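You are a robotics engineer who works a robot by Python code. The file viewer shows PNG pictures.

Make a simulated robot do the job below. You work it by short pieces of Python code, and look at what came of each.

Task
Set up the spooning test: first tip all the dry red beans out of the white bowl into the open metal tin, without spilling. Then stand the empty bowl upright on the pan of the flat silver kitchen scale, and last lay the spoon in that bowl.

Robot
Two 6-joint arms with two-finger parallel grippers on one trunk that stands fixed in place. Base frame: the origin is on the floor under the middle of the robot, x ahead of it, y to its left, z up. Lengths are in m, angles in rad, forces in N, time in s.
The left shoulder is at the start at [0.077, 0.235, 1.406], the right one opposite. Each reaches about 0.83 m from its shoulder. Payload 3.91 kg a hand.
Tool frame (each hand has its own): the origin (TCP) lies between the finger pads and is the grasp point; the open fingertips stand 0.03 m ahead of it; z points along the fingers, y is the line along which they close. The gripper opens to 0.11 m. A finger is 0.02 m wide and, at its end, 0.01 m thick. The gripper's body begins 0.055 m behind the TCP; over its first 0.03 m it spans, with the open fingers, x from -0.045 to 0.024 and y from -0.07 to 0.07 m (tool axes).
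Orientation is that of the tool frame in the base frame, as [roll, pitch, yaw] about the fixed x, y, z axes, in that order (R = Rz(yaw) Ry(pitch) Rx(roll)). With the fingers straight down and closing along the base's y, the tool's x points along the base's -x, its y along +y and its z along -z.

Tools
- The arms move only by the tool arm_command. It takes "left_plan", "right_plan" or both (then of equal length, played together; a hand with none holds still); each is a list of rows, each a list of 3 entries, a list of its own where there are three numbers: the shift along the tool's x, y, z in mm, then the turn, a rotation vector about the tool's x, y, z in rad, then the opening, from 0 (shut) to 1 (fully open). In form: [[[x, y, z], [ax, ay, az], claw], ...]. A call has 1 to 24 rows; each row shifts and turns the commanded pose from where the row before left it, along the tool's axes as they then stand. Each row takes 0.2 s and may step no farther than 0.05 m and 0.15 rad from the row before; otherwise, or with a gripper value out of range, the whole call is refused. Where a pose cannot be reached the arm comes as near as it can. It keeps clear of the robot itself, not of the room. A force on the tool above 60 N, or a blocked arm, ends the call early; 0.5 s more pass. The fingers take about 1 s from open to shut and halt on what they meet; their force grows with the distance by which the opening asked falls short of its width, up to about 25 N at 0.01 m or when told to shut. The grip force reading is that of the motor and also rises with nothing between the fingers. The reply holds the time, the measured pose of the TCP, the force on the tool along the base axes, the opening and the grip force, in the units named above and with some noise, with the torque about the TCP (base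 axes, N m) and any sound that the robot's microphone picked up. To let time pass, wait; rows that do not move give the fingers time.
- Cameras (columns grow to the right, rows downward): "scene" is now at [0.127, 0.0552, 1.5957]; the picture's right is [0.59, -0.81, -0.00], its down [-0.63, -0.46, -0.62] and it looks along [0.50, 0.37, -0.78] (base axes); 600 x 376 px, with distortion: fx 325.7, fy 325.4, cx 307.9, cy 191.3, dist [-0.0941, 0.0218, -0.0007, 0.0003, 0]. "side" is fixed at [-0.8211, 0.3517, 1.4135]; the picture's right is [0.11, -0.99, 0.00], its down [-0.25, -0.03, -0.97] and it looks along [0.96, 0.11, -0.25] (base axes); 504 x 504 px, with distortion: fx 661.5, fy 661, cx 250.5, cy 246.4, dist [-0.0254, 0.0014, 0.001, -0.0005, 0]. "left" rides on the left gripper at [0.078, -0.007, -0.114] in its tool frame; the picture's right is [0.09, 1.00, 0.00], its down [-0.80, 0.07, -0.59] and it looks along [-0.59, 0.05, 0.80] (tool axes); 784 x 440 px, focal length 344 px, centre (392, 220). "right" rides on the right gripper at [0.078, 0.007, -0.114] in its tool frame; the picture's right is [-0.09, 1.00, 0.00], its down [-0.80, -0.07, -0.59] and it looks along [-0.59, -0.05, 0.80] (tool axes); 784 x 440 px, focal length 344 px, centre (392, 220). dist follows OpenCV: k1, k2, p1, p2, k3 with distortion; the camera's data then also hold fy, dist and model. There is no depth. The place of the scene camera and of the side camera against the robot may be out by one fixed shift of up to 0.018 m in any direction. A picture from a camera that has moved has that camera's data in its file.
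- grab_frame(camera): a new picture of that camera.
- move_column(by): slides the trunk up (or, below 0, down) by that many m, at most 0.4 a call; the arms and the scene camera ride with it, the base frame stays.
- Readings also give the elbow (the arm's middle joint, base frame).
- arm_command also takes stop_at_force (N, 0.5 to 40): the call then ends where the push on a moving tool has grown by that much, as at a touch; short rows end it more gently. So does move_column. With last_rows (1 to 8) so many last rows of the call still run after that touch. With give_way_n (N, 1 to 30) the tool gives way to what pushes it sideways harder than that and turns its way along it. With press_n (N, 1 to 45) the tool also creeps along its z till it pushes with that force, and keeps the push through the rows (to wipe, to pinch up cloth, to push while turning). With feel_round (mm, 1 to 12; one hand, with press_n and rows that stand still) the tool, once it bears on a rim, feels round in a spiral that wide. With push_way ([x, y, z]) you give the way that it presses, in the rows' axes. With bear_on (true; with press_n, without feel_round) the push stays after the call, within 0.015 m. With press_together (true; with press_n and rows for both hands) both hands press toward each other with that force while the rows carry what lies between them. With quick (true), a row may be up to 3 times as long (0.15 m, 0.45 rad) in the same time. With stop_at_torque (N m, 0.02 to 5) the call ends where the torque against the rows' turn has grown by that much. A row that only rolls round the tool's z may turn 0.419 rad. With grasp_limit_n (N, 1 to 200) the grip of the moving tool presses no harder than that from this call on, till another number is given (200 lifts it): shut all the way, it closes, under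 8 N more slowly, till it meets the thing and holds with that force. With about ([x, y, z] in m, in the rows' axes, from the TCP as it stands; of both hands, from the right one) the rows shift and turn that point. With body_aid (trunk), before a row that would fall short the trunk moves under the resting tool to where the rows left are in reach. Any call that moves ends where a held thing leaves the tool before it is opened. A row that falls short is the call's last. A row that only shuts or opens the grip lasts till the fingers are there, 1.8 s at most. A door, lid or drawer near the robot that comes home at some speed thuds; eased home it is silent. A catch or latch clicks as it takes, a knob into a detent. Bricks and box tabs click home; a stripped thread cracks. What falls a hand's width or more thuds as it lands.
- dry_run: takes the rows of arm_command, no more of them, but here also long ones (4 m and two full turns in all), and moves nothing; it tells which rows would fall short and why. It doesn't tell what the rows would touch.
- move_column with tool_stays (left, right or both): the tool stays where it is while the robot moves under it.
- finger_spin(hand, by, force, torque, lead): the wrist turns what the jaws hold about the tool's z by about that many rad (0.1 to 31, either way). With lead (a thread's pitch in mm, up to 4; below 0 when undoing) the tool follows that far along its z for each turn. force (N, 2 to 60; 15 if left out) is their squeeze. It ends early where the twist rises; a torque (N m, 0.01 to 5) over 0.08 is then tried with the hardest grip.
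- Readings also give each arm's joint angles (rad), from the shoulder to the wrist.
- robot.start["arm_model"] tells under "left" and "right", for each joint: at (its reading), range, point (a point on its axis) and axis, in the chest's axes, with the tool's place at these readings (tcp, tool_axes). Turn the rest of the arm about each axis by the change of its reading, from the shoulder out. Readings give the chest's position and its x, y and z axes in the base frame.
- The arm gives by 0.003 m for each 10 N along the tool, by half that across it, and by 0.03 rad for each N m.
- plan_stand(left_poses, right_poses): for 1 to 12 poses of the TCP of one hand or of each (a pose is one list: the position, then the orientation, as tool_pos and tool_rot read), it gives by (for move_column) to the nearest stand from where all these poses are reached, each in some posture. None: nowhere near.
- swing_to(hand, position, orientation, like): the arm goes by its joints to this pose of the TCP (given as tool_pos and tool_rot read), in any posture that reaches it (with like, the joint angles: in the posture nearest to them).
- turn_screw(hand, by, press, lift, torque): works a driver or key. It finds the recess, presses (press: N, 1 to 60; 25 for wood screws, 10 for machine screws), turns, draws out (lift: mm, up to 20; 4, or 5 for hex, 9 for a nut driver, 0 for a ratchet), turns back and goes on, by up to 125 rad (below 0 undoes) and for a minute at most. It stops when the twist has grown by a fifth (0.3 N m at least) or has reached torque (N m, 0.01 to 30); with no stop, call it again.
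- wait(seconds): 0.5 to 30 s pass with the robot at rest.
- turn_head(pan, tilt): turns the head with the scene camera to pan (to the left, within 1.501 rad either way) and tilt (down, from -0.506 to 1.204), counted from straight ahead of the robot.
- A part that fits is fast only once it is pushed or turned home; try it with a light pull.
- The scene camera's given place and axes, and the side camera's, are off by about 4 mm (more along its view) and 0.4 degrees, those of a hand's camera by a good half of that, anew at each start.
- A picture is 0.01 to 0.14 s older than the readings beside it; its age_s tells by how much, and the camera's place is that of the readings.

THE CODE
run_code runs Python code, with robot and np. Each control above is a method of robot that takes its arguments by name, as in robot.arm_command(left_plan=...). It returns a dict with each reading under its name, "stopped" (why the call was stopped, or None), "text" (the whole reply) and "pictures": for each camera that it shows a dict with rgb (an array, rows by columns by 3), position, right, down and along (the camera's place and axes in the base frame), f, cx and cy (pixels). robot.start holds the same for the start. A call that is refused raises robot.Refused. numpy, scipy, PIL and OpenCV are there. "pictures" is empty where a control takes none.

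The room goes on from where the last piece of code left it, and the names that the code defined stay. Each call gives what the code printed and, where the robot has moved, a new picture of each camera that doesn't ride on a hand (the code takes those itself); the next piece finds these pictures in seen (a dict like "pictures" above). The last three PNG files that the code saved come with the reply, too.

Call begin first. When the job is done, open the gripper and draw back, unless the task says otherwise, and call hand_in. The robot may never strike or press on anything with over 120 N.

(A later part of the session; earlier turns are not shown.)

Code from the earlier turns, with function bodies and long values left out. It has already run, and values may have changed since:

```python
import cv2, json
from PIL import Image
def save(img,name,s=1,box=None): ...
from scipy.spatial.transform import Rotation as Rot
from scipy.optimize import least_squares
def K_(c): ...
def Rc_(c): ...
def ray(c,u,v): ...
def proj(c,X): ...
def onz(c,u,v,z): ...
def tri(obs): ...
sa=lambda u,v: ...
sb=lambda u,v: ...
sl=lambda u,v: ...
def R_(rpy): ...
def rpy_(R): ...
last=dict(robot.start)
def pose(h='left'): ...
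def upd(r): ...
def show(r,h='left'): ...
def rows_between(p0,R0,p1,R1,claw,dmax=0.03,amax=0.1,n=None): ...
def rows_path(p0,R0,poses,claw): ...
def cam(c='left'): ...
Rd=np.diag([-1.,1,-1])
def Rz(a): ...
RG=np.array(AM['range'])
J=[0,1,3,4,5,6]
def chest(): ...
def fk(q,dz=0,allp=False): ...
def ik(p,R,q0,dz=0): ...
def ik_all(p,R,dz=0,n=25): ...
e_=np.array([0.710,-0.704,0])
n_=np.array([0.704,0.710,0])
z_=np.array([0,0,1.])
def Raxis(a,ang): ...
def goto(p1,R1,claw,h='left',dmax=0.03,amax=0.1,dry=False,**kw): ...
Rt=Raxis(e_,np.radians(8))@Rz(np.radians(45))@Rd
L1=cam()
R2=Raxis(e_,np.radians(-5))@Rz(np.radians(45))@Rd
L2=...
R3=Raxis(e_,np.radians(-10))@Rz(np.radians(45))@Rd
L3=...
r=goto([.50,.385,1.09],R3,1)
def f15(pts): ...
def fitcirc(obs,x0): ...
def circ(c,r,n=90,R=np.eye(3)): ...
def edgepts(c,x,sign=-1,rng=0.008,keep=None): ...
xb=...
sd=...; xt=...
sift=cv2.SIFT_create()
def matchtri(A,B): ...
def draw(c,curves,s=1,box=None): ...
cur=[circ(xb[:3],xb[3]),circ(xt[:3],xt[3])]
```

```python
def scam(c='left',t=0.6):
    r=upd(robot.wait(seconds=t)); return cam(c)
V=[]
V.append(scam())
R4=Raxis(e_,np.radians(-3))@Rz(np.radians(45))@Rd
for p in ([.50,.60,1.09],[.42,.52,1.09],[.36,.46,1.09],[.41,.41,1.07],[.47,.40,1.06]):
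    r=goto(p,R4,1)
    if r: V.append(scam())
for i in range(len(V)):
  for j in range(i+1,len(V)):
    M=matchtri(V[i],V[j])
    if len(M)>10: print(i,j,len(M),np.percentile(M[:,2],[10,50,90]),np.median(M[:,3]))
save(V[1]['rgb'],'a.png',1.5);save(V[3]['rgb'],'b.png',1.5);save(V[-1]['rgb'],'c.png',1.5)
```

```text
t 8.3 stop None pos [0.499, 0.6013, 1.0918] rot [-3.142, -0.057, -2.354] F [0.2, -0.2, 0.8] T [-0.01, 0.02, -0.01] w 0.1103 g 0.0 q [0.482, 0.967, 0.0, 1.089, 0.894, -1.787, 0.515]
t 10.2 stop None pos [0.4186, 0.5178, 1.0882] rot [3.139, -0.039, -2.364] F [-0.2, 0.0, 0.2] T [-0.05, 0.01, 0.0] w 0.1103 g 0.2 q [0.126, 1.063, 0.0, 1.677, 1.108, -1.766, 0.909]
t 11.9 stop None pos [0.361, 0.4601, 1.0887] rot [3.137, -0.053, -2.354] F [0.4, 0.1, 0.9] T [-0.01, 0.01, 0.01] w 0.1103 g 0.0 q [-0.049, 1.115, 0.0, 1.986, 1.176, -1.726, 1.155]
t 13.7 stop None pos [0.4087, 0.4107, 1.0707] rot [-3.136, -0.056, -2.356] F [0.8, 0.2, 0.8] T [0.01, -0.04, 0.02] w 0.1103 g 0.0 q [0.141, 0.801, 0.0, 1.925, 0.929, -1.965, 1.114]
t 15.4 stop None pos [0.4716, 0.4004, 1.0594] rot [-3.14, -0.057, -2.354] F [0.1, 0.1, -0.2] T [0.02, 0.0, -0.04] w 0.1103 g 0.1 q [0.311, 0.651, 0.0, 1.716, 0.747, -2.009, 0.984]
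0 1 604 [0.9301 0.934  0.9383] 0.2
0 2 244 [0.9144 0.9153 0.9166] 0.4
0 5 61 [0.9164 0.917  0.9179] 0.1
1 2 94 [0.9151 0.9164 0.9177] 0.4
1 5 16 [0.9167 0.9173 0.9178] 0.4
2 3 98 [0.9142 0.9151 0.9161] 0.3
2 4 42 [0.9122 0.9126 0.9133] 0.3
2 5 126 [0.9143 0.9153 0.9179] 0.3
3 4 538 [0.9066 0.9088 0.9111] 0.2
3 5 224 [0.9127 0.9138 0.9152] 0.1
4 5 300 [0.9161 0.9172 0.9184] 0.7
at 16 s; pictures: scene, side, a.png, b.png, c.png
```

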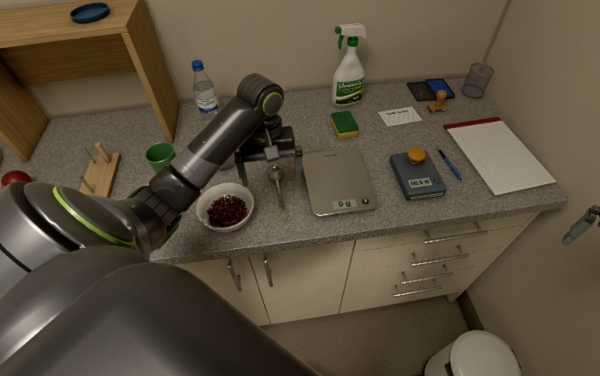

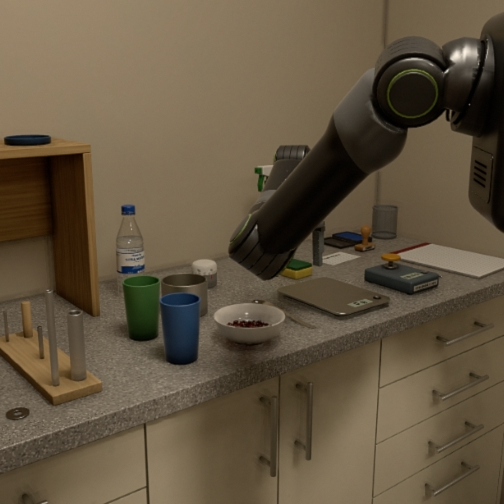

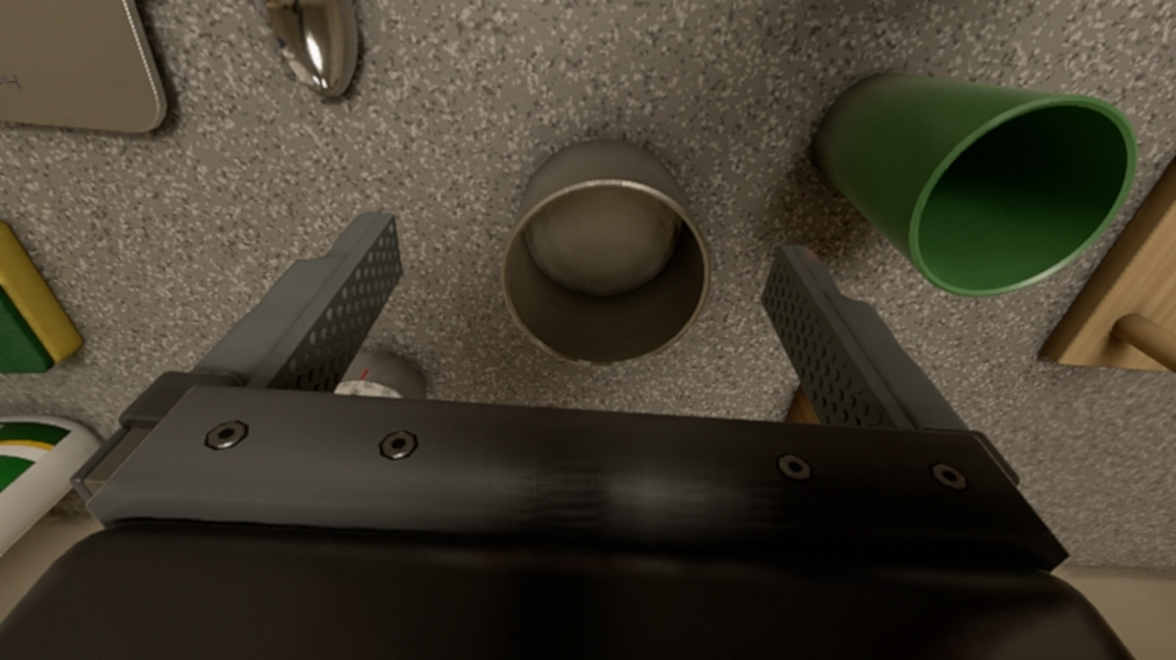

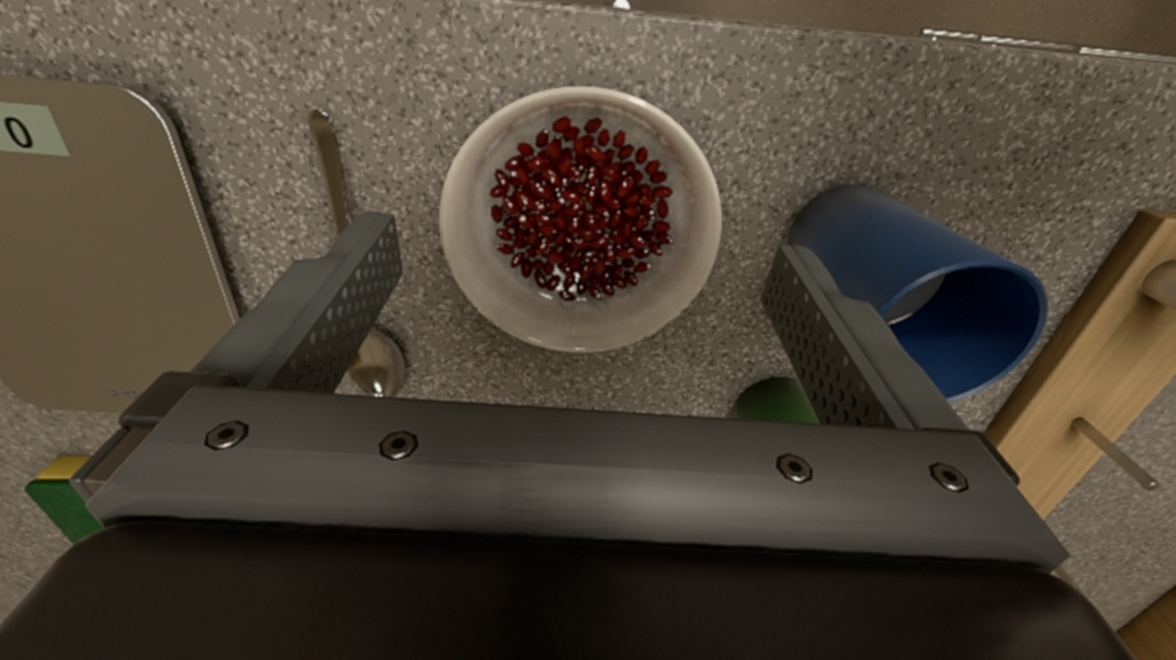

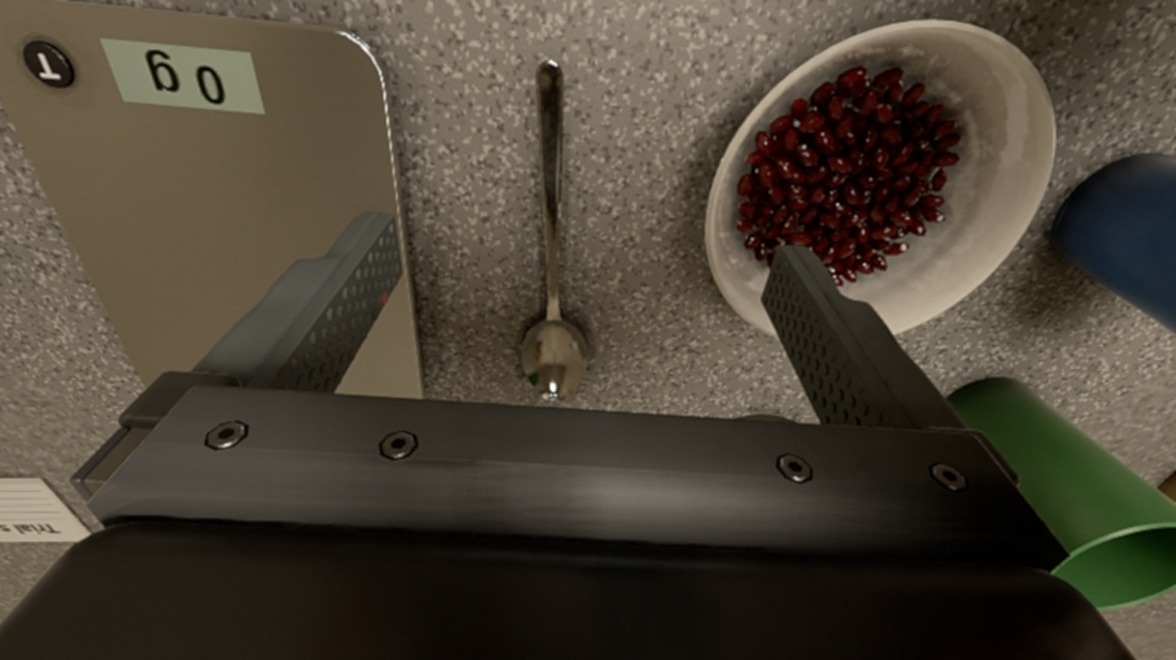

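```python
print(last['left_elbow'],fk(last['left_joint angles'],0,True)[2])
VV=V+[L1,L2,L3]
feats=[]
for c in VV:
    m=np.zeros((440,784),np.uint8);m[:250]=255
    feats.append(sift.detectAndCompute(cv2.cvtColor(c['rgb'],cv2.COLOR_RGB2GRAY),m))
pairs=[]
for i in range(len(VV)):
  for j in range(i+1,len(VV)):
    (ka,da),(kb,db)=feats[i],feats[j];A=[];B=[]
    for a,b in cv2.BFMatcher().knnMatch(da,db,k=2):
        if a.distance<.75*b.distance:
            pa,pb=ka[a.queryIdx].pt,kb[a.trainIdx].pt
            if np.linalg.norm(onz(VV[i],*pa,.915)-onz(VV[j],*pb,.915))<0.01: A.append(pa);B.append(pb)
    if len(A)>15:
        A=np.array(A);B=np.array(B);H,mk=cv2.findHomography(A,B,cv2.RANSAC,1.0);mk=mk[:,0]>0
        idx=np.random.default_rng(0).permutation(np.where(mk)[0])[:60]
        pairs.append((i,j,A[idx],B[idx]))
print(len(pairs))
def adj(c,d,g=np.zeros(3)):
    c=dict(c);Rc=Rot.from_rotvec(d[3:]).as_matrix()@Rc_(c).T@Rot.from_rotvec(g).as_matrix()
    c['position']=c['position']+d[:3];c['right'],c['down'],c['along']=Rc.T;return c
def onzv(c,A,z):
    d=np.c_[(A[:,0]-c['cx'])/c['f'],(A[:,1]-c['cy'])/c['f'],np.ones(len(A))]@Rc_(c)
    return c['position']+d*((z-c['position'][2])/d[:,2])[:,None]
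def fb(x):
    cs=[adj(c,x[4+6*i:10+6*i],x[1:4]) for i,c in enumerate(VV)];out=[]
    for i,j,A,B in pairs: out.append((onzv(cs[i],A,x[0])-onzv(cs[j],B,x[0]))[:,:2].ravel()/0.0004)
    out.append(x[1:4]/0.005)
    out.append((x[4:].reshape(-1,6)/np.array([.001]*3+[.004]*3)).ravel())
    return np.concatenate(out)
s=least_squares(fb,np.r_[.915,np.zeros(3+6*len(VV))],loss='soft_l1');print(s.x[:4]);print(s.x[4:].reshape(-1,6));print(np.std(s.fun))
gcam=s.x[1:4];ZC=s.x[0]
VA=[adj(c,s.x[4+6*i:10+6*i],gcam) for i,c in enumerate(VV)]
xb=np.array([0.384,0.4836,0.965,0.0694])
for it in range(3):
    obs=[(c,edgepts(c,xb,rng=0.003,keep=235)) for c in (VA[2],VA[3],VA[6],VA[8],VA[7])]+[(VA[5],f15([(706,230),(730,140),(830,48),(930,20),(1030,62),(1055,140),(1020,235),(930,316)]))]
    xb,sd=fitcirc(obs,xb);print('bowl',xb,sd)
xt,sd=fitcirc([(VA[6],f15([(512,375),(530,345),(580,332),(630,348),(648,380),(630,407),(524,402)])),(VA[8],f15([(482,350),(500,302),(540,275),(580,268),(640,285),(668,320),(677,358),(665,395),(500,403)])),(VA[1],f15([(503,272),(525,218),(560,190),(607,180),(665,195),(700,232),(710,272),(690,322),(650,352),(603,364),(550,351),(515,318)]))],[.52,.65,.99,.05]);print('tin',xt,sd)
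cur=[circ(xb[:3],xb[3]),circ(xt[:3],xt[3]),circ([xt[0],xt[1],ZC],xt[3])]
Image.fromarray(draw(VA[1],cur,3,(250,50,550,280))).save('a.png')
Image.fromarray(draw(VA[5],cur,3,(440,0,740,250))).save('b.png')
```

```text
[0.2024, 0.4411, 1.1465] [[0.0814 0.1625 1.4056]
 [0.0867 0.2323 1.4066]
 [0.1163 0.2948 1.3275]
 [0.2044 0.4394 1.1494]
 [0.2965 0.436  1.1725]
 [0.4743 0.4042 1.2515]
 [0.4727 0.4021 1.1966]]
27
[ 0.9168 -0.0004 -0.0024 -0.0008]
[[-0.0005 -0.0004 -0.0002  0.0007  0.0004 -0.0008]
 [ 0.0003 -0.0003 -0.0002 -0.0004  0.0001  0.0001]
 [-0.0008 -0.0004  0.0002  0.0007 -0.0026 -0.0002]
 [ 0.0005  0.0003  0.0001 -0.0012 -0.0003 -0.0012]
 [-0.0003  0.0013  0.0001  0.0002  0.     -0.0004]
 [ 0.0001  0.0006 -0.0003 -0.0013  0.0015  0.0004]
 [ 0.0006  0.0006  0.0021  0.0006  0.0011  0.    ]
 [ 0.     -0.0012 -0.0006 -0.001  -0.0013  0.0003]
 [-0.     -0.0004  0.0001  0.0008 -0.0004  0.0017]]
0.3173981475672786
bowl [0.3851 0.4828 0.9663 0.07  ] 0.00028409267536282724
bowl [0.3851 0.4828 0.9663 0.07  ] 0.00027210174578026265
bowl [0.3851 0.4827 0.9664 0.07  ] 0.0002755707412319413
tin [0.5215 0.641  0.9909 0.0492] 0.0005245137459032919
at 16 s; pictures: a.png, b.png
```

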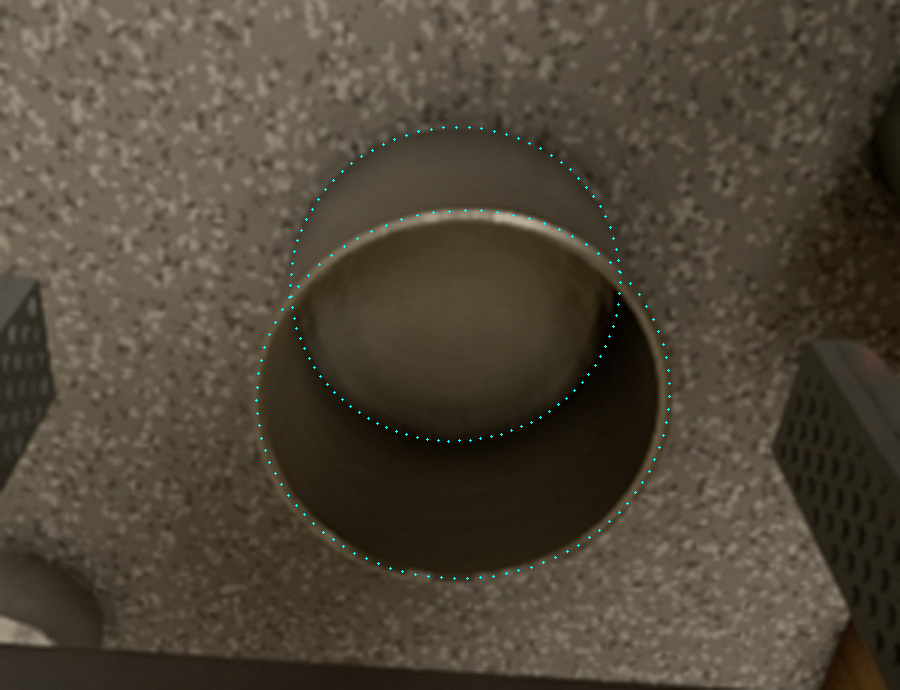

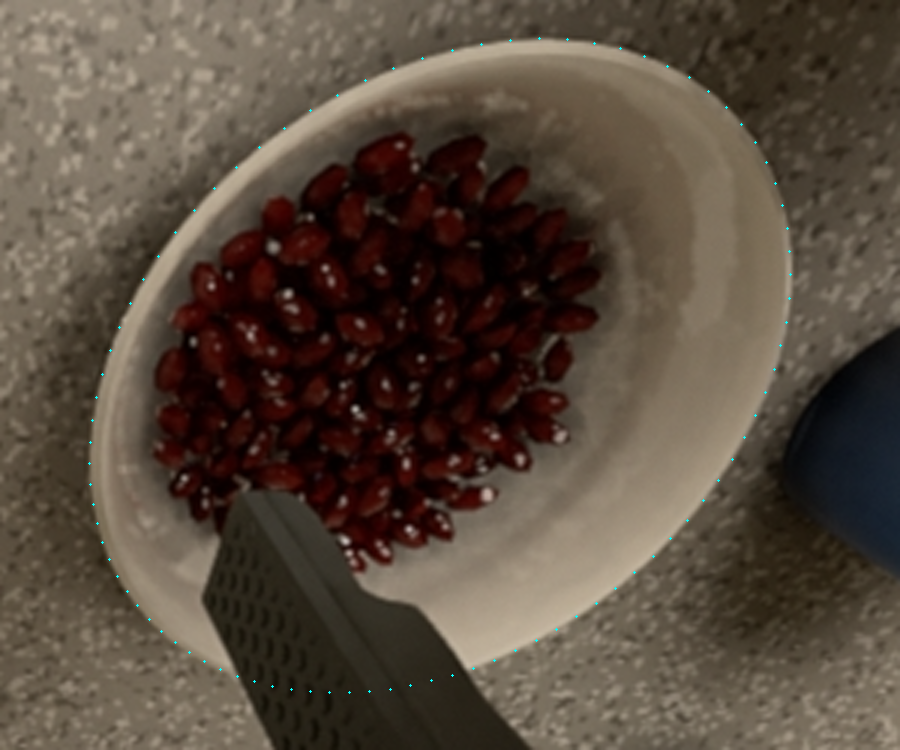

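```python
def avgcam(c,n=8):
    fr=[cam(c) for i in range(n)];o=dict(fr[-1]);o['rgb']=np.mean([f['rgb'].astype(float) for f in fr],0).round().astype(np.uint8);return o
D1=avgcam('side')
def gam(im,g=0.7): return (255*(im/255.)**g).astype(np.uint8)
save(gam(D1['rgb']),'a.png',12,(205,295,295,355))
# bean edge
obs=[(VA[3],f15([(562,118),(520,143),(494,175),(491,215),(500,252),(530,278),(570,300),(610,296),(650,268),(671,235),(670,192),(645,148),(595,119)])),
     (VA[6],f15([(486,30),(496,76),(520,108),(570,136),(612,131),(653,100),(680,66)])),
     (VA[5],f15([(850,68),(900,68),(955,120),(960,160),(942,215),(885,268),(738,185),(756,132),(815,88)]))]
print(fitcirc(obs,[.385,.483,.94,.046]))
```

```text
(array([0.3845, 0.4832, 0.938 , 0.051 ]), np.float64(0.0012687751949809146))
at 16 s; pictures: a.png
```

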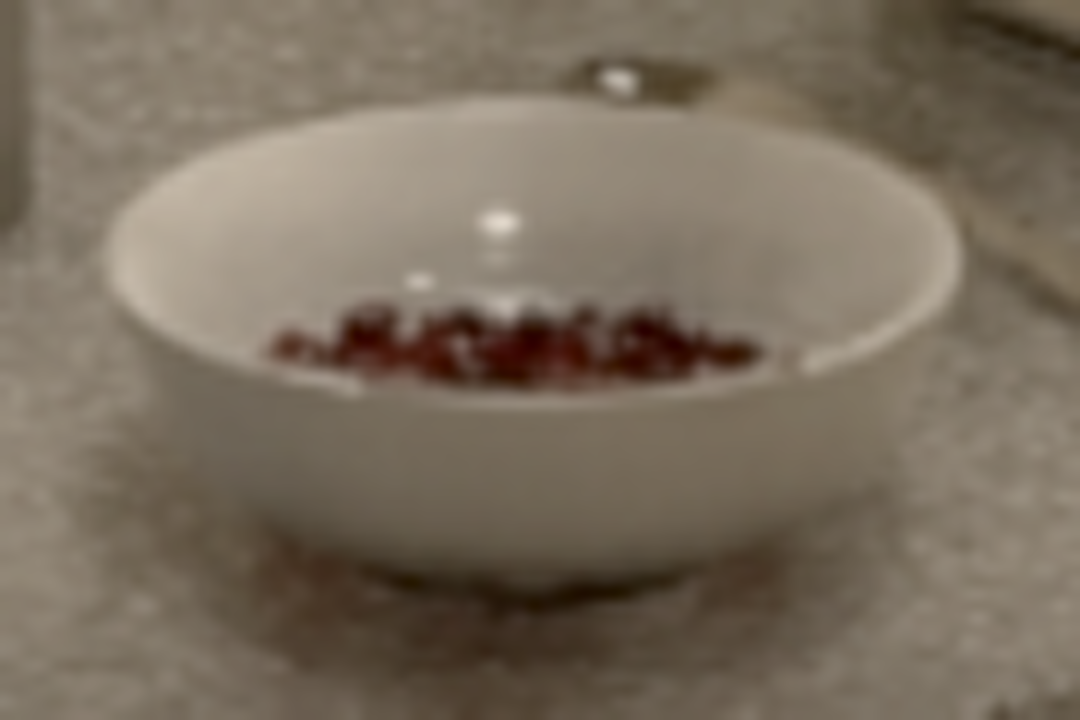

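```python
import time
BC=xb[:3].copy();TC=xt[:3].copy();RB=0.070;RT=0.049
WA=np.radians(21)
def az(a): return np.array([np.cos(a),np.sin(a),0.])
def grasp_in_bowl(ga,flip,depth=0.025):
    # bowl frame: origin rim centre; returns tool pose in bowl frame
    g=az(ga);zt=-np.sin(WA)*g-np.cos(WA)*z_;yt=flip*(np.cos(WA)*g-np.sin(WA)*z_);xt_=np.cross(yt,zt)
    p=g*0.068+zt*(depth-0.03)
    return p,np.c_[xt_,yt,zt]
def bowl_pose(ua,th,off=-0.012,h=0.02):
    # bowl x axis = lip direction
    R=Rz(ua)@Raxis([0,1,0],th);lip=TC+az(ua)*off+z_*h
    return lip-R@np.array([RB,0,0]),R
# obstacles
cyl=dict(blue=(0.283,0.597,1.032,0.04),green=(0.381,0.695,1.032,0.04),bottle=(0.622,0.792,1.135,0.035),timer=(0.718,0.636,0.975,0.032),peg=(0.13,0.73,1.08,0.08))
def d_obs(X,names=None):
    X=np.atleast_2d(X);D={}
    for k,(x,y,zt,r) in cyl.items():
        a=np.hypot(X[:,0]-x,X[:,1]-y)-r;b=X[:,2]-zt
        D[k]=np.where((a<0)&(b<0),np.maximum(a,b),np.hypot(np.maximum(a,0),np.maximum(b,0)))
    s_=X@e_+0.243;t_=0.922-X@n_;b=X[:,2]-1.275
    D['shelf']=np.linalg.norm(np.maximum(np.c_[s_,t_,b],0),axis=1)
    D['counter']=np.where(X@n_>0.47,X[:,2]-0.917,1)
    return D
GP=[[x,y,z,0] for x in(-.045,.024) for y in np.linspace(-.07,.07,5) for z in(-.055,-.085)]+[[0,0,z,.045] for z in(-.11,-.15,-.19)]+[[.078,-.007,-.114,.03],[0,0,0,.02]]
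GP=np.array(GP)
def clearance(q,dz):
    p,R,pts=fk(q,dz,True)
    X=[p+GP[:,:3]@R.T,np.linspace(pts[3],pts[5],7),np.linspace(pts[1],pts[3],7)]
    rad=np.r_[GP[:,3],np.linspace(.06,.04,7),np.ones(7)*.06]
    D=d_obs(np.vstack(X));best=min(((v-rad).min(),k,int((v-rad).argmin())) for k,v in D.items())
    return best
def margin(q): return np.min(np.minimum(q[J]-RG[J,0],RG[J,1]-q[J]))
def follow(poses,q,dz):
    qs=[]
    for p,R in poses:
        q,e=ik(p,R,q,dz)
        if e>2e-3: return qs
        qs.append(q)
    return qs
t0=time.time()
ths=np.radians([15,30,45,60,75,90,100,110,120])
for beta in (180,150,120):
  for ua in (115,135,155,175):
    for dz in (0,-0.12):
      flip=-1
      gp,gR=grasp_in_bowl(np.radians(beta),flip)
      poses=[]
      for th in ths:
        bp,bR=bowl_pose(np.radians(ua),th,h=np.interp(np.degrees(th),[0,45,90],[.06,.02,0.0]));poses.append((bp+bR@gp,bR@gR))
      qs=follow(poses,np.array([.44,.9,0,1.1,.9,-1.8,.5]),dz)
      if qs:
        print(beta,ua,dz,len(qs),'marg %.2f'%min(margin(q) for q in qs),[round(clearance(q,dz)[0],3) for q in qs],clearance(qs[-1],dz)[1:],qs[0],qs[-1],'camdir',poses[0][1][:,0]@n_)
      else: print(beta,ua,dz,'none')
print(time.time()-t0)
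```

```text
180 115 0 4 marg 0.19 [np.float64(0.141), np.float64(0.149), np.float64(0.119), np.float64(0.093)] ('bottle', 9) [ 0.6931  0.6772  0.      1.01    0.4763 -1.8156  0.2359] [ 0.6759  0.9816  0.      0.6133  1.4387 -1.6872 -0.1059] camdir -0.938099647909698
180 115 -0.12 none
180 135 0 5 marg 0.39 [np.float64(0.126), np.float64(0.125), np.float64(0.109), np.float64(0.099), np.float64(0.067)] ('shelf', 22) [ 0.9849  0.6597  0.      0.4274  0.3612 -1.588   0.3958] [ 0.5224  1.0515  0.      0.6022  1.8362 -1.4488  0.0134] camdir -0.9998489885977783
180 135 -0.12 7 marg 0.10 [np.float64(0.126), np.float64(0.125), np.float64(0.109), np.float64(0.099), np.float64(0.067), np.float64(0.054), np.float64(0.043)] ('green', 19) [ 1.0463  0.7415  0.      0.6778  0.3876 -1.903   0.4297] [ 0.5407  1.1899  0.      0.3979  2.3303 -1.6786 -0.0967] camdir -0.9998489885977783
180 155 0 none
180 155 -0.12 none
180 175 0 none
180 175 -0.12 none
150 115 0 5 marg 0.27 [np.float64(0.128), np.float64(0.143), np.float64(0.135), np.float64(0.11), np.float64(0.083)] ('shelf', 22) [ 0.4507  0.7506  0.      1.3919  0.6021 -1.7327 -0.1047] [ 0.3396  1.0844  0.      0.7686  2.0127 -1.4909 -0.6617] camdir -0.6453345601319612
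150 115 -0.12 6 marg 0.03 [np.float64(0.057), np.float64(0.075), np.float64(0.092), np.float64(0.094), np.float64(0.083), np.float64(0.054)] ('green', 19) [ 0.5953  0.8883  0.      1.5036  0.751  -1.9737 -0.0295] [ 0.4235  1.2176  0.      0.6324  2.3046 -1.6939 -0.5987] camdir -0.6453345601319612
150 135 0 8 marg 0.19 [np.float64(0.139), np.float64(0.144), np.float64(0.132), np.float64(0.115), np.float64(0.084), np.float64(0.048), np.float64(0.027), np.float64(0.004)] ('green', 19) [ 0.6366  0.6865  0.      1.0944  0.4521 -1.6965  0.1135] [ 0.3609  0.9852  0.      0.2222  2.6256 -1.6482 -0.9196] camdir -0.8638455859681766
150 135 -0.12 7 marg 0.01 [np.float64(0.09), np.float64(0.074), np.float64(0.09), np.float64(0.09), np.float64(0.084), np.float64(0.048), np.float64(0.027)] ('green', 19) [ 0.767   0.7922  0.      1.2213  0.5319 -1.9562  0.1416] [-0.0304  1.3107  0.      1.0293  2.8495 -1.1252 -0.6284] camdir -0.8638455859681766
150 155 0 6 marg 0.36 [np.float64(0.115), np.float64(0.124), np.float64(0.118), np.float64(0.12), np.float64(0.091), np.float64(0.051)] ('green', 19) [ 0.8786  0.6623  0.      0.6261  0.3264 -1.5461  0.3055] [-0.1034  1.121   0.      1.2665  2.5047 -0.5396 -0.4697] camdir -0.9781640851335883
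150 155 -0.12 5 marg 0.17 [np.float64(0.115), np.float64(0.096), np.float64(0.081), np.float64(0.086), np.float64(0.091)] ('green', 19) [ 0.968   0.7486  0.      0.82    0.355  -1.8348  0.3114] [ 0.0024  1.4223  0.      1.47    1.8875 -0.6349  0.3988] camdir -0.9781640851335883
150 175 0 none
150 175 -0.12 none
120 115 0 6 marg 0.36 [np.float64(0.131), np.float64(0.111), np.float64(0.083), np.float64(0.054), np.float64(0.023), np.float64(-0.01)] ('green', 23) [ 0.2314  0.8893  0.      1.569   0.8099 -1.481  -0.5177] [ 0.3294  1.0027  0.      0.3947  2.3857 -1.645  -1.4454] camdir -0.17965259811897136
120 115 -0.12 8 marg 0.13 [np.float64(0.077), np.float64(0.08), np.float64(0.083), np.float64(0.054), np.float64(0.023), np.float64(-0.01), np.float64(-0.03), np.float64(-0.034)] ('green', 23) [ 0.3499  1.0952  0.      1.6898  1.0212 -1.6616 -0.3949] [ 0.3567  1.0972  0.      0.3454  2.7323 -1.8275 -1.2182] camdir -0.17965259811897136
120 135 0 7 marg 0.00 [np.float64(0.125), np.float64(0.137), np.float64(0.104), np.float64(0.072), np.float64(0.039), np.float64(0.008), np.float64(-0.002)] ('blue', 23) [ 0.3974  0.7711  0.      1.4094  0.5869 -1.5608 -0.2567] [-0.024   0.9834  0.      0.881   2.8623 -1.1149 -1.4391] camdir -0.49637545619321216
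120 135 -0.12 5 marg 0.21 [np.float64(0.052), np.float64(0.079), np.float64(0.08), np.float64(0.072), np.float64(0.039)] ('blue', 23) [ 0.5297  0.9232  0.      1.535   0.7399 -1.8006 -0.1822] [-0.2088  1.4484  0.      1.4577  2.6069 -0.6099 -0.9207] camdir -0.49637545619321216
120 155 0 6 marg 0.00 [np.float64(0.132), np.float64(0.131), np.float64(0.132), np.float64(0.102), np.float64(0.066), np.float64(0.034)] ('green', 19) [ 0.5737  0.6996  0.      1.1498  0.4074 -1.5644 -0.0253] [-0.1809  1.0049  0.      1.3739  2.8623 -0.3394 -1.3955] camdir -0.7532281085290295
120 155 -0.12 9 marg 0.18 [np.float64(0.073), np.float64(0.058), np.float64(0.074), np.float64(0.084), np.float64(0.066), np.float64(0.034), np.float64(0.015), np.float64(-0.018), np.float64(-0.057)] ('blue', 22) [ 0.6968  0.8163  0.      1.2887  0.4996 -1.828  -0.0042] [-0.3248  1.104   0.      1.4138  0.7004  0.7722  1.12  ] camdir -0.7532281085290295
120 175 0 6 marg 0.53 [np.float64(0.103), np.float64(0.118), np.float64(0.128), np.float64(0.119), np.float64(0.09), np.float64(0.062)] ('green', 19) [ 0.787   0.6681  0.      0.7561  0.2639 -1.4781  0.1917] [-0.1437  0.8935  0.      1.546  -0.5165 -0.1774  1.9412] camdir -0.9192303345133007
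120 175 -0.12 7 marg 0.24 [np.float64(0.103), np.float64(0.071), np.float64(0.059), np.float64(0.065), np.float64(0.071), np.float64(0.062), np.float64(0.025)] ('blue', 22) [ 0.8795  0.7626  0.      0.9428  0.3071 -1.7628  0.1774] [-0.2863  1.1939  0.      1.7839 -0.8626 -0.3997  2.6079] camdir -0.9192303345133007
3.037651300430298
at 16 s; pictures: none, as the robot has not moved
```

```python
def toolpose(beta,flip,ua,th,h=None,off=-0.012):
    gp,gR=grasp_in_bowl(np.radians(beta),flip)
    if h is None: h=np.interp(th,[0,45,90],[.06,.02,0.0])
    bp,bR=bowl_pose(np.radians(ua),np.radians(th),off,h);return bp+bR@gp,bR@gR
t0=time.time()
TH=[30,45,55,65,75,85,95,105,115]
for beta in (180,160):
  for dz in (0.0,-0.1,-0.2):
    print('beta',beta,'dz',dz)
    for ua in (120,135,150,165,180,195,210,225):
        q=np.array([.8,.7,0,.7,.4,-1.6,.3]);line=''
        for th in TH:
            p,R=toolpose(beta,-1,ua,th);q1,e=ik(p,R,q,dz)
            if e>2e-3:
                for qq in ([0,1.2,0,1.4,2,-.7,0],[0,1.2,0,1.4,1,-.7,1],[.5,1,0,.8,1.4,-1.4,0]):
                    q1,e=ik(p,R,np.array(qq),dz)
                    if e<2e-3: break
            if e<2e-3: q=q1;line+=' %4d|%4.1f,%4.1f,%3.1f'%(clearance(q,dz)[0]*1000,q[4],q[5],q[3])
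            else: line+='        --         '
        print(ua,line)
print(time.time()-t0)
```

```text
92| 1.0,-1.3,0.6   96| 1.2,-1.2,0.9  101| 1.5,-1.0,1.0  105| 1.8,-0.9,1.1   80| 2.2,-0.7,1.1   55| 2.6,-0.7,1.1        --             7|-0.1, 1.0,0.9
180         --            77| 0.9,-1.3,0.6   86| 1.1,-1.1,0.9   99| 1.3,-0.9,1.1   97| 1.5,-0.7,1.2   74| 1.8,-0.4,1.3   51| 2.5,-0.3,1.3   30| 0.2, 0.4,1.3    7| 0.4, 0.6,1.2
195         --            59| 0.8,-1.2,0.5   73| 0.9,-1.1,0.9   83| 1.0,-0.9,1.2   92| 1.0,-0.6,1.3   71| 0.8,-0.4,1.4   50| 0.1,-0.2,1.5   31| 1.8, 0.2,1.5    9| 1.2, 0.4,1.4
210         --            42| 0.7,-1.1,0.4   54| 0.7,-1.1,0.9   70| 0.7,-1.0,1.2   88| 0.6,-0.8,1.4   73| 0.3,-0.6,1.5   57|-0.2,-0.5,1.6   43| 2.5, 0.5,1.6   33| 1.9, 0.5,1.6
225         --            23| 0.6,-1.1,0.4   41| 0.6,-1.2,0.9   61| 0.5,-1.1,1.2   83| 0.3,-1.0,1.4   81| 0.0,-0.9,1.6   70|-0.3,-0.9,1.6   64| 2.5, 0.8,1.7   61| 2.1, 0.8,1.6
beta 180 dz -0.1
120   114| 0.9,-1.9,1.0  115| 1.2,-1.8,1.0  100| 1.4,-1.8,0.9   84| 1.6,-1.8,0.7   45| 1.7,-1.8,0.5        --                 --                 --                 --         
135   124| 0.8,-1.8,0.8  108| 1.1,-1.7,0.9  101| 1.4,-1.6,0.9   93| 1.7,-1.5,0.9   67| 1.9,-1.5,0.8   54| 2.1,-1.5,0.7   53| 2.3,-1.6,0.5        --                 --         
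150   107| 0.6,-1.7,0.5  101| 1.1,-1.6,0.8  101| 1.3,-1.5,0.9  101| 1.6,-1.3,1.0   94| 1.9,-1.2,1.0   78| 2.3,-1.1,1.0   53| 2.6,-1.1,1.0   31| 2.8,-1.2,0.9    7|-0.2, 1.3,0.7
165         --            92| 1.0,-1.5,0.8   96| 1.2,-1.4,1.0  101| 1.5,-1.2,1.1  102| 1.8,-0.9,1.2   80| 2.2,-0.7,1.3   55| 2.8,-0.6,1.3   32| 0.0, 0.7,1.2    7| 0.3, 0.8,1.2
180         --            77| 0.9,-1.5,0.7   86| 1.1,-1.3,1.0   99| 1.3,-1.1,1.2   97| 1.5,-0.7,1.3   74| 1.8,-0.4,1.4        --            30| 0.9, 0.3,1.5    7| 0.9, 0.5,1.5
195         --            59| 0.8,-1.4,0.7   73| 1.0,-1.3,1.0   83| 1.1,-1.1,1.3   92| 1.1,-0.8,1.4   71| 0.9,-0.4,1.6        --            31| 2.3, 0.4,1.7    9| 1.8, 0.5,1.7
210         --            42| 0.7,-1.4,0.6   54| 0.8,-1.3,1.0   70| 0.8,-1.1,1.3   88| 0.7,-0.9,1.5   73| 0.5,-0.8,1.7   57| 0.0,-0.7,1.8   43| 2.8, 0.7,1.8   33| 2.3, 0.7,1.8
225         --            23| 0.6,-1.4,0.6   41| 0.6,-1.4,1.0   61| 0.6,-1.3,1.3   83| 0.5,-1.2,1.5   76| 0.3,-1.1,1.7   69|-0.0,-1.1,1.8   64|-0.3,-1.0,1.9   55| 2.5, 1.0,1.9
beta 180 dz -0.2
120         --            71| 1.2,-2.0,0.9   75| 1.4,-1.9,0.8   81| 1.6,-1.9,0.7   45| 1.7,-1.9,0.5        --                 --                 --                 --         
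135   109| 0.7,-2.0,0.8   79| 1.1,-1.9,0.9   71| 1.4,-1.8,0.9   71| 1.6,-1.7,0.9   67| 1.9,-1.6,0.8   54| 2.1,-1.6,0.8   53| 2.3,-1.6,0.7   32| 2.5,-1.7,0.5        --         
150   107| 0.6,-1.9,0.5   87| 1.0,-1.8,0.8   68| 1.3,-1.7,0.9   68| 1.6,-1.5,1.0   61| 1.9,-1.3,1.1   57| 2.3,-1.1,1.1   51| 2.7,-1.0,1.1        --                 --         
165         --            92| 0.9,-1.7,0.7   66| 1.2,-1.6,1.0   69| 1.5,-1.3,1.1   60| 1.8,-1.0,1.2   80| 2.4,-0.7,1.3        --                 --             7| 0.8, 0.8,1.3
180         --            77| 0.8,-1.6,0.7   64| 1.1,-1.5,1.0   67| 1.3,-1.3,1.2   66| 1.6,-0.9,1.4   74| 2.4,-0.3,1.5        --                 --                 --         
195         --            59| 0.7,-1.6,0.6   62| 0.9,-1.5,1.0   65| 1.1,-1.2,1.3   65| 1.2,-0.9,1.5   71| 0.9,-0.2,1.6        --                 --                 --         
210         --            42| 0.6,-1.5,0.6   54| 0.8,-1.5,1.0   60| 0.9,-1.3,1.3   54| 0.9,-1.1,1.5   73| 0.7,-0.8,1.7        --                 --            33| 2.6, 1.0,2.0
225         --            23| 0.5,-1.5,0.6   41| 0.6,-1.5,1.0   51| 0.7,-1.4,1.3   48| 0.6,-1.3,1.5   45| 0.5,-1.2,1.7   49| 0.2,-1.1,1.9        --            33| 2.8, 1.2,2.0
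beta 160 dz 0.0
120   145| 0.9,-1.6,1.2  135| 1.3,-1.5,1.2  119| 1.5,-1.4,1.1  106| 1.8,-1.4,0.9   77| 1.9,-1.5,0.7   60| 2.0,-1.7,0.3        --                 --                 --         
135   141| 0.8,-1.6,1.1  123| 1.2,-1.4,1.1  115| 1.4,-1.3,1.1  110| 1.7,-1.2,1.1   89| 2.0,-1.2,1.0   66| 2.3,-1.2,0.9   43| 2.4,-1.4,0.6   22| 2.4,-1.7,0.1        --         
150   122| 0.7,-1.5,0.9  113| 1.0,-1.4,1.1  112| 1.3,-1.2,1.1  114| 1.6,-1.0,1.2   93| 1.9,-0.9,1.2   68| 2.3,-0.8,1.1   43| 2.6,-0.9,1.0   22| 2.8,-1.0,0.9   -1|-0.2, 1.2,0.7
165   103| 0.6,-1.4,0.6  105| 0.9,-1.3,1.0  111| 1.1,-1.1,1.2  121| 1.3,-0.9,1.3  101| 1.6,-0.6,1.3   75| 2.0,-0.4,1.3   51| 2.7,-0.4,1.3   29|-0.0, 0.5,1.2   15| 0.2, 0.8,1.1
180         --           101| 0.8,-1.3,0.9  111| 0.9,-1.1,1.1  123| 1.0,-0.9,1.3  111| 1.0,-0.6,1.4   87| 1.0,-0.3,1.5   64| 1.0,-0.0,1.5   43| 0.9, 0.2,1.5   17| 0.8, 0.5,1.4
195         --            89| 0.6,-1.2,0.8   97| 0.7,-1.1,1.1  105| 0.7,-1.0,1.3  108| 0.6,-0.7,1.5   87| 0.3,-0.5,1.5   66|-0.2,-0.4,1.6   47| 2.3, 0.4,1.6   23| 1.6, 0.5,1.5
210         --            64| 0.5,-1.2,0.6   74| 0.5,-1.2,1.0   87| 0.4,-1.1,1.3  103| 0.3,-0.9,1.4   90| 0.0,-0.8,1.6   74|-0.3,-0.7,1.6   60|-0.7,-0.7,1.6   49| 2.0, 0.7,1.6
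225         --            39| 0.3,-1.2,0.5   54| 0.3,-1.2,0.9   72| 0.3,-1.2,1.2   92| 0.1,-1.1,1.4   98|-0.1,-1.1,1.5   88|-0.4,-1.0,1.6   80|-0.7,-1.0,1.6   76|-1.1,-0.9,1.6
beta 160 dz -0.1
120    86| 1.0,-1.8,1.3  104| 1.4,-1.6,1.2  109| 1.6,-1.5,1.2  106| 1.8,-1.5,1.1   77| 2.0,-1.5,0.9   60| 2.2,-1.6,0.7   48| 2.2,-1.8,0.4        --                 --         
135    97| 0.9,-1.8,1.2  100| 1.2,-1.6,1.2  107| 1.5,-1.4,1.2  102| 1.8,-1.3,1.2   89| 2.1,-1.2,1.1   66| 2.4,-1.2,1.0   43| 2.6,-1.2,0.9   22| 2.7,-1.4,0.8   -1| 2.8,-1.6,0.5
150   119| 0.7,-1.7,1.0   99| 1.1,-1.5,1.2  108| 1.3,-1.3,1.2   99| 1.6,-1.1,1.3   93| 2.0,-0.9,1.3   68| 2.4,-0.7,1.3   43| 2.8,-0.7,1.2        --            -1| 0.1, 1.0,1.1
165   103| 0.6,-1.7,0.8  102| 0.9,-1.5,1.1  105| 1.2,-1.3,1.2   96| 1.4,-1.0,1.4  101| 1.6,-0.7,1.4   75| 2.1,-0.4,1.5        --            29| 0.5, 0.4,1.5   15| 0.6, 0.6,1.4
180    88| 0.4,-1.5,0.4  101| 0.8,-1.5,1.0  100| 1.0,-1.3,1.2   93| 1.1,-1.0,1.4   99| 1.1,-0.7,1.5   87| 1.0,-0.3,1.6   64|-0.3,-0.1,1.7   43| 1.8, 0.3,1.7   17| 1.4, 0.5,1.6
195         --            89| 0.6,-1.5,0.9   97| 0.8,-1.3,1.2   94| 0.8,-1.1,1.4   85| 0.7,-0.9,1.6   87| 0.5,-0.7,1.7   66| 0.0,-0.5,1.8   47| 2.6, 0.5,1.8   23| 2.1, 0.6,1.8
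210         --            64| 0.5,-1.4,0.8   74| 0.6,-1.4,1.1   87| 0.6,-1.3,1.4   80| 0.5,-1.1,1.6   72| 0.3,-1.0,1.7   69|-0.0,-0.9,1.8   60|-0.4,-0.9,1.9   49|-0.7,-0.8,1.9
225         --            39| 0.4,-1.4,0.7   54| 0.4,-1.4,1.1   72| 0.4,-1.4,1.3   78| 0.2,-1.3,1.5   72| 0.1,-1.3,1.7   65|-0.2,-1.2,1.8   60|-0.5,-1.2,1.8   62|-0.8,-1.1,1.8
beta 160 dz -0.2
120    39| 1.0,-2.0,1.3   50| 1.4,-1.8,1.2   63| 1.6,-1.7,1.2   69| 1.9,-1.6,1.1   63| 2.1,-1.6,1.0   60| 2.2,-1.6,0.8   48| 2.3,-1.7,0.6   29| 2.2,-2.0,0.1        --         
135    57| 0.9,-2.0,1.2   47| 1.3,-1.8,1.2   60| 1.5,-1.6,1.2   61| 1.8,-1.4,1.2   59| 2.1,-1.2,1.2   59| 2.5,-1.2,1.1   43| 2.7,-1.2,1.0        --                 --         
150    84| 0.7,-1.9,1.0   49| 1.1,-1.7,1.2   55| 1.4,-1.5,1.2   58| 1.7,-1.2,1.3   72| 2.1,-0.9,1.3   68| 2.7,-0.7,1.3        --                 --            -1| 0.5, 0.9,1.2
165   103| 0.5,-1.8,0.7   55| 0.9,-1.7,1.1   50| 1.2,-1.5,1.2   56| 1.4,-1.2,1.4   80| 1.8,-0.7,1.5        --                 --                 --                 --         
180    88| 0.4,-1.7,0.4   65| 0.8,-1.7,1.0   46| 1.0,-1.5,1.2   56| 1.2,-1.2,1.4   70| 1.3,-0.8,1.6        --                 --                 --                 --         
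195         --            79| 0.6,-1.6,0.9   45| 0.8,-1.5,1.2   51| 0.9,-1.3,1.4   50| 0.9,-1.0,1.6   87| 0.7,-0.7,1.7        --                 --            23| 2.4, 1.0,1.9
210         --            64| 0.4,-1.6,0.8   48| 0.6,-1.6,1.1   37| 0.7,-1.4,1.4   47| 0.6,-1.3,1.6   40| 0.5,-1.1,1.8   50| 0.2,-1.0,1.9   50|-0.1,-1.0,2.0   39|-0.4,-1.0,2.0
225         --            39| 0.3,-1.6,0.6   54| 0.4,-1.6,1.0   30| 0.4,-1.6,1.3   25| 0.4,-1.5,1.5   33| 0.2,-1.4,1.7   31| 0.0,-1.4,1.9   25|-0.2,-1.3,2.0   30|-0.5,-1.3,2.0
26.48539090156555
at 16 s; pictures: none, as the robot has not moved
```

```python
def t15(*obs): return tri([(VA[i],*f15([(u,v)])[0]) for i,u,v in obs])
print('disp corner a',t15((5,252,52),(3,48,106),(7,66,178)))
print('disp corner b',t15((5,265,114),(3,70,157),(7,82,222)))
print('spoon end',t15((5,549,60),(3,318,110),(7,316,177)))
print('spoon tip',t15((5,553,400),(8,331,192),(1,328,98)))
for n,(i,u,v) in dict(btn=(5,48,63),left1=(5,386,120),left2=(5,420,390),far1=(1,20,126),far2=(1,130,132),left3=(1,160,90),near=(5,200,14)).items():
    X=onz(VA[i],*f15([(u,v)])[0],0.935);print(n,X,X@e_,X@n_)
SC=np.array([0.66,0.345,0.935])
for name,C in (('pick',BC),('place',SC+[0,0,0.05])):
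  for dz in (0.03,0,-0.1):
    print(name,dz)
    for ga in range(-180,180,30):
        gp,gR=grasp_in_bowl(np.radians(ga),-1)
        q,e=ik(C+gp,gR,np.array([.3,.8,0,1.4,.8,-1.6,0.5]),dz)
        if e<2e-3: print('  ',ga,q,round(margin(q),2),clearance(q,dz))
```

```text
disp corner a (array([0.5476, 0.2727, 0.9358]), [array([0.2, 0.2]), array([0.5, 0.1]), array([-0.7, -0.2])])
disp corner b (array([0.5648, 0.2895, 0.9367]), [array([0.1, 0.2]), array([-0.4, -0.2]), array([0.2, 0. ])])
spoon end (array([0.4575, 0.3548, 0.9166]), [array([0.2, 0.8]), array([ 0.4, -0.3]), array([-0.6, -0.3])])
spoon tip (array([0.5822, 0.4975, 0.9289]), [array([ 0.7, -0.6]), array([-1.7,  0.4]), array([0.9, 0.2])])
btn [0.6175 0.2194 0.935 ] 0.2839698887280965 0.5905415411304302
left1 [0.5267 0.3248 0.935 ] 0.14525606326575324 0.6014014348862445
left2 [0.6364 0.4359 0.935 ] 0.14493008616218975 0.7575355935933116
far1 [0.7102 0.4061 0.935 ] 0.21836883520737319 0.7883350635281243
far2 [0.6706 0.443  0.935 ] 0.1642696984542661 0.7866393983304587
left3 [0.6395 0.4435 0.935 ] 0.1418538216395066 0.7650947650702736
near [0.5516 0.2517 0.935 ] 0.2144372283096862 0.5670014473760432
pick 0.03
   -180 [-0.447   0.8822  0.      1.8495  0.786  -0.954  -1.4429] 0.66 (np.float64(0.012964281562854368), 'blue', 23)
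   -150 [-0.3696  0.6697  0.      1.9695  0.3989 -1.2464 -0.8494] 0.54 (np.float64(0.03404190119539853), 'counter', 24)
   -120 [-0.2057  0.4631  0.      1.9483  0.129  -1.5588 -0.4274] 0.45 (np.float64(0.03404190016180099), 'counter', 24)
   -90 [-0.0103  0.373   0.      1.7945  0.0082 -1.7834  0.0034] 0.22 (np.float64(0.03404189996530117), 'counter', 24)
   -60 [ 0.1762  0.3981  0.      1.5538  0.0749 -1.9089  0.4804] 0.1 (np.float64(0.034041710251658155), 'counter', 24)
   -30 [ 0.3264  0.4822  0.      1.2776  0.2606 -1.9294  0.949 ] 0.08 (np.float64(0.03404189938207504), 'counter', 24)
   0 [ 0.4219  0.5859  0.      1.0203  0.4829 -1.8739  1.368 ] 0.13 (np.float64(0.03404189950107052), 'counter', 24)
   30 [ 0.4331  0.6936  0.      0.8616  0.7232 -1.7903  1.7636] 0.22 (np.float64(0.03404189996230324), 'counter', 24)
   60 [ 0.3191  0.8002  0.      0.889   1.     -1.6877  2.209 ] 0.32 (np.float64(0.026681403529343208), 'green', 1)
   90 [ 0.0911  0.9001  0.      1.0844  1.27   -1.4973  2.7301] 0.27 (np.float64(0.014476276619320896), 'green', 11)
   150 [-0.3811  0.987   0.      1.6265  1.2339 -0.9338 -2.26  ] 0.74 (np.float64(-0.014344521757766987), 'blue', 10)
pick 0
   -180 [-0.4778  0.9831  0.      1.9302  0.8223 -0.9572 -1.3504] 0.58 (np.float64(0.012964281523339533), 'blue', 23)
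   -150 [-0.3768  0.75    0.      2.0539  0.4501 -1.302  -0.7805] 0.46 (np.float64(0.034041899962295244), 'counter', 24)
   -120 [-0.1956  0.5163  0.      2.0327  0.1797 -1.6488 -0.3937] 0.36 (np.float64(0.03404190119378027), 'counter', 24)
   -90 [ 0.0043  0.41    0.      1.8762  0.0472 -1.8794  0.0141] 0.13 (np.float64(0.03404189975240059), 'counter', 24)
   -60 [ 0.1872  0.4297  0.      1.6351  0.1095 -2.0008  0.4885] 0.01 (np.float64(0.034041870327361515), 'counter', 24)
   0 [ 0.4143  0.6192  0.      1.1195  0.5252 -1.961   1.4025] 0.05 (np.float64(0.034041642180150836), 'counter', 24)
   30 [ 0.4139  0.7315  0.      0.9738  0.7726 -1.8711  1.8181] 0.14 (np.float64(0.03404189996202857), 'counter', 24)
   60 [ 0.2945  0.846   0.      0.9979  1.0549 -1.7471  2.2768] 0.26 (np.float64(0.026681402557840732), 'green', 1)
   90 [ 0.0636  0.9586  0.      1.1779  1.3264 -1.5256  2.7971] 0.2 (np.float64(0.014476277012149694), 'green', 11)
   150 [-0.4227  1.0844  0.      1.7049  1.2839 -0.9122 -2.1868] 0.73 (np.float64(-0.014344529639412473), 'blue', 10)
pick -0.1
   -180 [-0.688   1.5503  0.      2.138   0.9417 -0.6905 -0.9   ] 0.38 (np.float64(0.01296428147795739), 'blue', 23)
   -150 [-0.3933  1.1416  0.      2.2833  0.6948 -1.3575 -0.4638] 0.23 (np.float64(0.034041899962254055), 'counter', 24)
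   -120 [-0.1117  0.7586  0.      2.2638  0.4443 -1.9097 -0.195 ] 0.1 (np.float64(0.034041899962082525), 'counter', 24)
   60 [ 0.2747  1.0105  0.      1.241   1.2563 -1.8945  2.4657] 0.11 (np.float64(0.026681402621424995), 'green', 1)
   90 [ 0.0061  1.1815  0.      1.397   1.5491 -1.5711  2.9712] 0.03 (np.float64(0.014476276627608663), 'green', 11)
   150 [-0.6959  1.6181  0.      1.8978  1.6364 -0.5626 -2.0373] 0.46 (np.float64(-0.014344535603859936), 'blue', 10)
place 0.03
   -180 [ 0.3725  0.3486  0.      1.3625  0.3402 -1.3685 -1.5491] 0.64 (np.float64(0.052667902132887426), 'counter', 24)
   -150 [ 0.4301  0.1939  0.      1.3367  0.003  -1.4495 -0.9915] 0.56 (np.float64(0.05266790661692479), 'counter', 24)
   -120 [ 0.5951  0.1033  0.      1.0894 -0.2028 -1.5124 -0.4345] 0.49 (np.float64(0.05266790213291907), 'counter', 24)
   -90 [ 0.9006  0.1001  0.      0.5221 -0.2089 -1.4439  0.1469] 0.49 (np.float64(0.05266790275451673), 'counter', 24)
   150 [ 0.4389  0.4782  0.      1.1676  0.6668 -1.3334 -2.1877] 0.67 (np.float64(0.052667902144681214), 'counter', 24)
place 0
   -180 [ 0.3847  0.3725  0.      1.4416  0.3594 -1.4561 -1.5225] 0.55 (np.float64(0.05266790213253604), 'counter', 24)
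   -150 [ 0.4442  0.2089  0.      1.4166  0.018  -1.5436 -0.9927] 0.46 (np.float64(0.05266790599242878), 'counter', 24)
   -120 [ 0.6025  0.112   0.      1.1791 -0.1943 -1.6071 -0.4563] 0.4 (np.float64(0.05266790213256091), 'counter', 24)
   -90 [ 0.8702  0.1067  0.      0.6865 -0.2066 -1.5737  0.1113] 0.43 (np.float64(0.05266790213251761), 'counter', 24)
   150 [ 0.4432  0.5064  0.      1.2528  0.6833 -1.4101 -2.1393] 0.6 (np.float64(0.05266790213302909), 'counter', 24)
place -0.1
   -180 [ 0.4731  0.4642  0.      1.6356  0.4531 -1.7213 -1.4281] 0.29 (np.float64(0.052667902132487635), 'counter', 24)
   -150 [ 0.54    0.272   0.      1.6122  0.083  -1.8346 -0.9806] 0.17 (np.float64(0.05266790280561963), 'counter', 24)
   -120 [ 0.6816  0.1526  0.      1.3894 -0.162  -1.8909 -0.5107] 0.12 (np.float64(0.05266790213249074), 'counter', 24)
   -90 [ 0.8928  0.138   0.      0.9825 -0.1942 -1.8822  0.0286] 0.12 (np.float64(0.05266790231368847), 'counter', 24)
   90 [ 1.0272  0.5901  0.      0.4078  0.7612 -1.6593  2.8225] 0.18 (np.float64(0.0526679021325336), 'counter', 24)
   150 [ 0.508   0.6083  0.      1.4552  0.7724 -1.6348 -1.9947] 0.37 (np.float64(0.05266790342016804), 'counter', 24)
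at 16 s; pictures: none, as the robot has not moved
```

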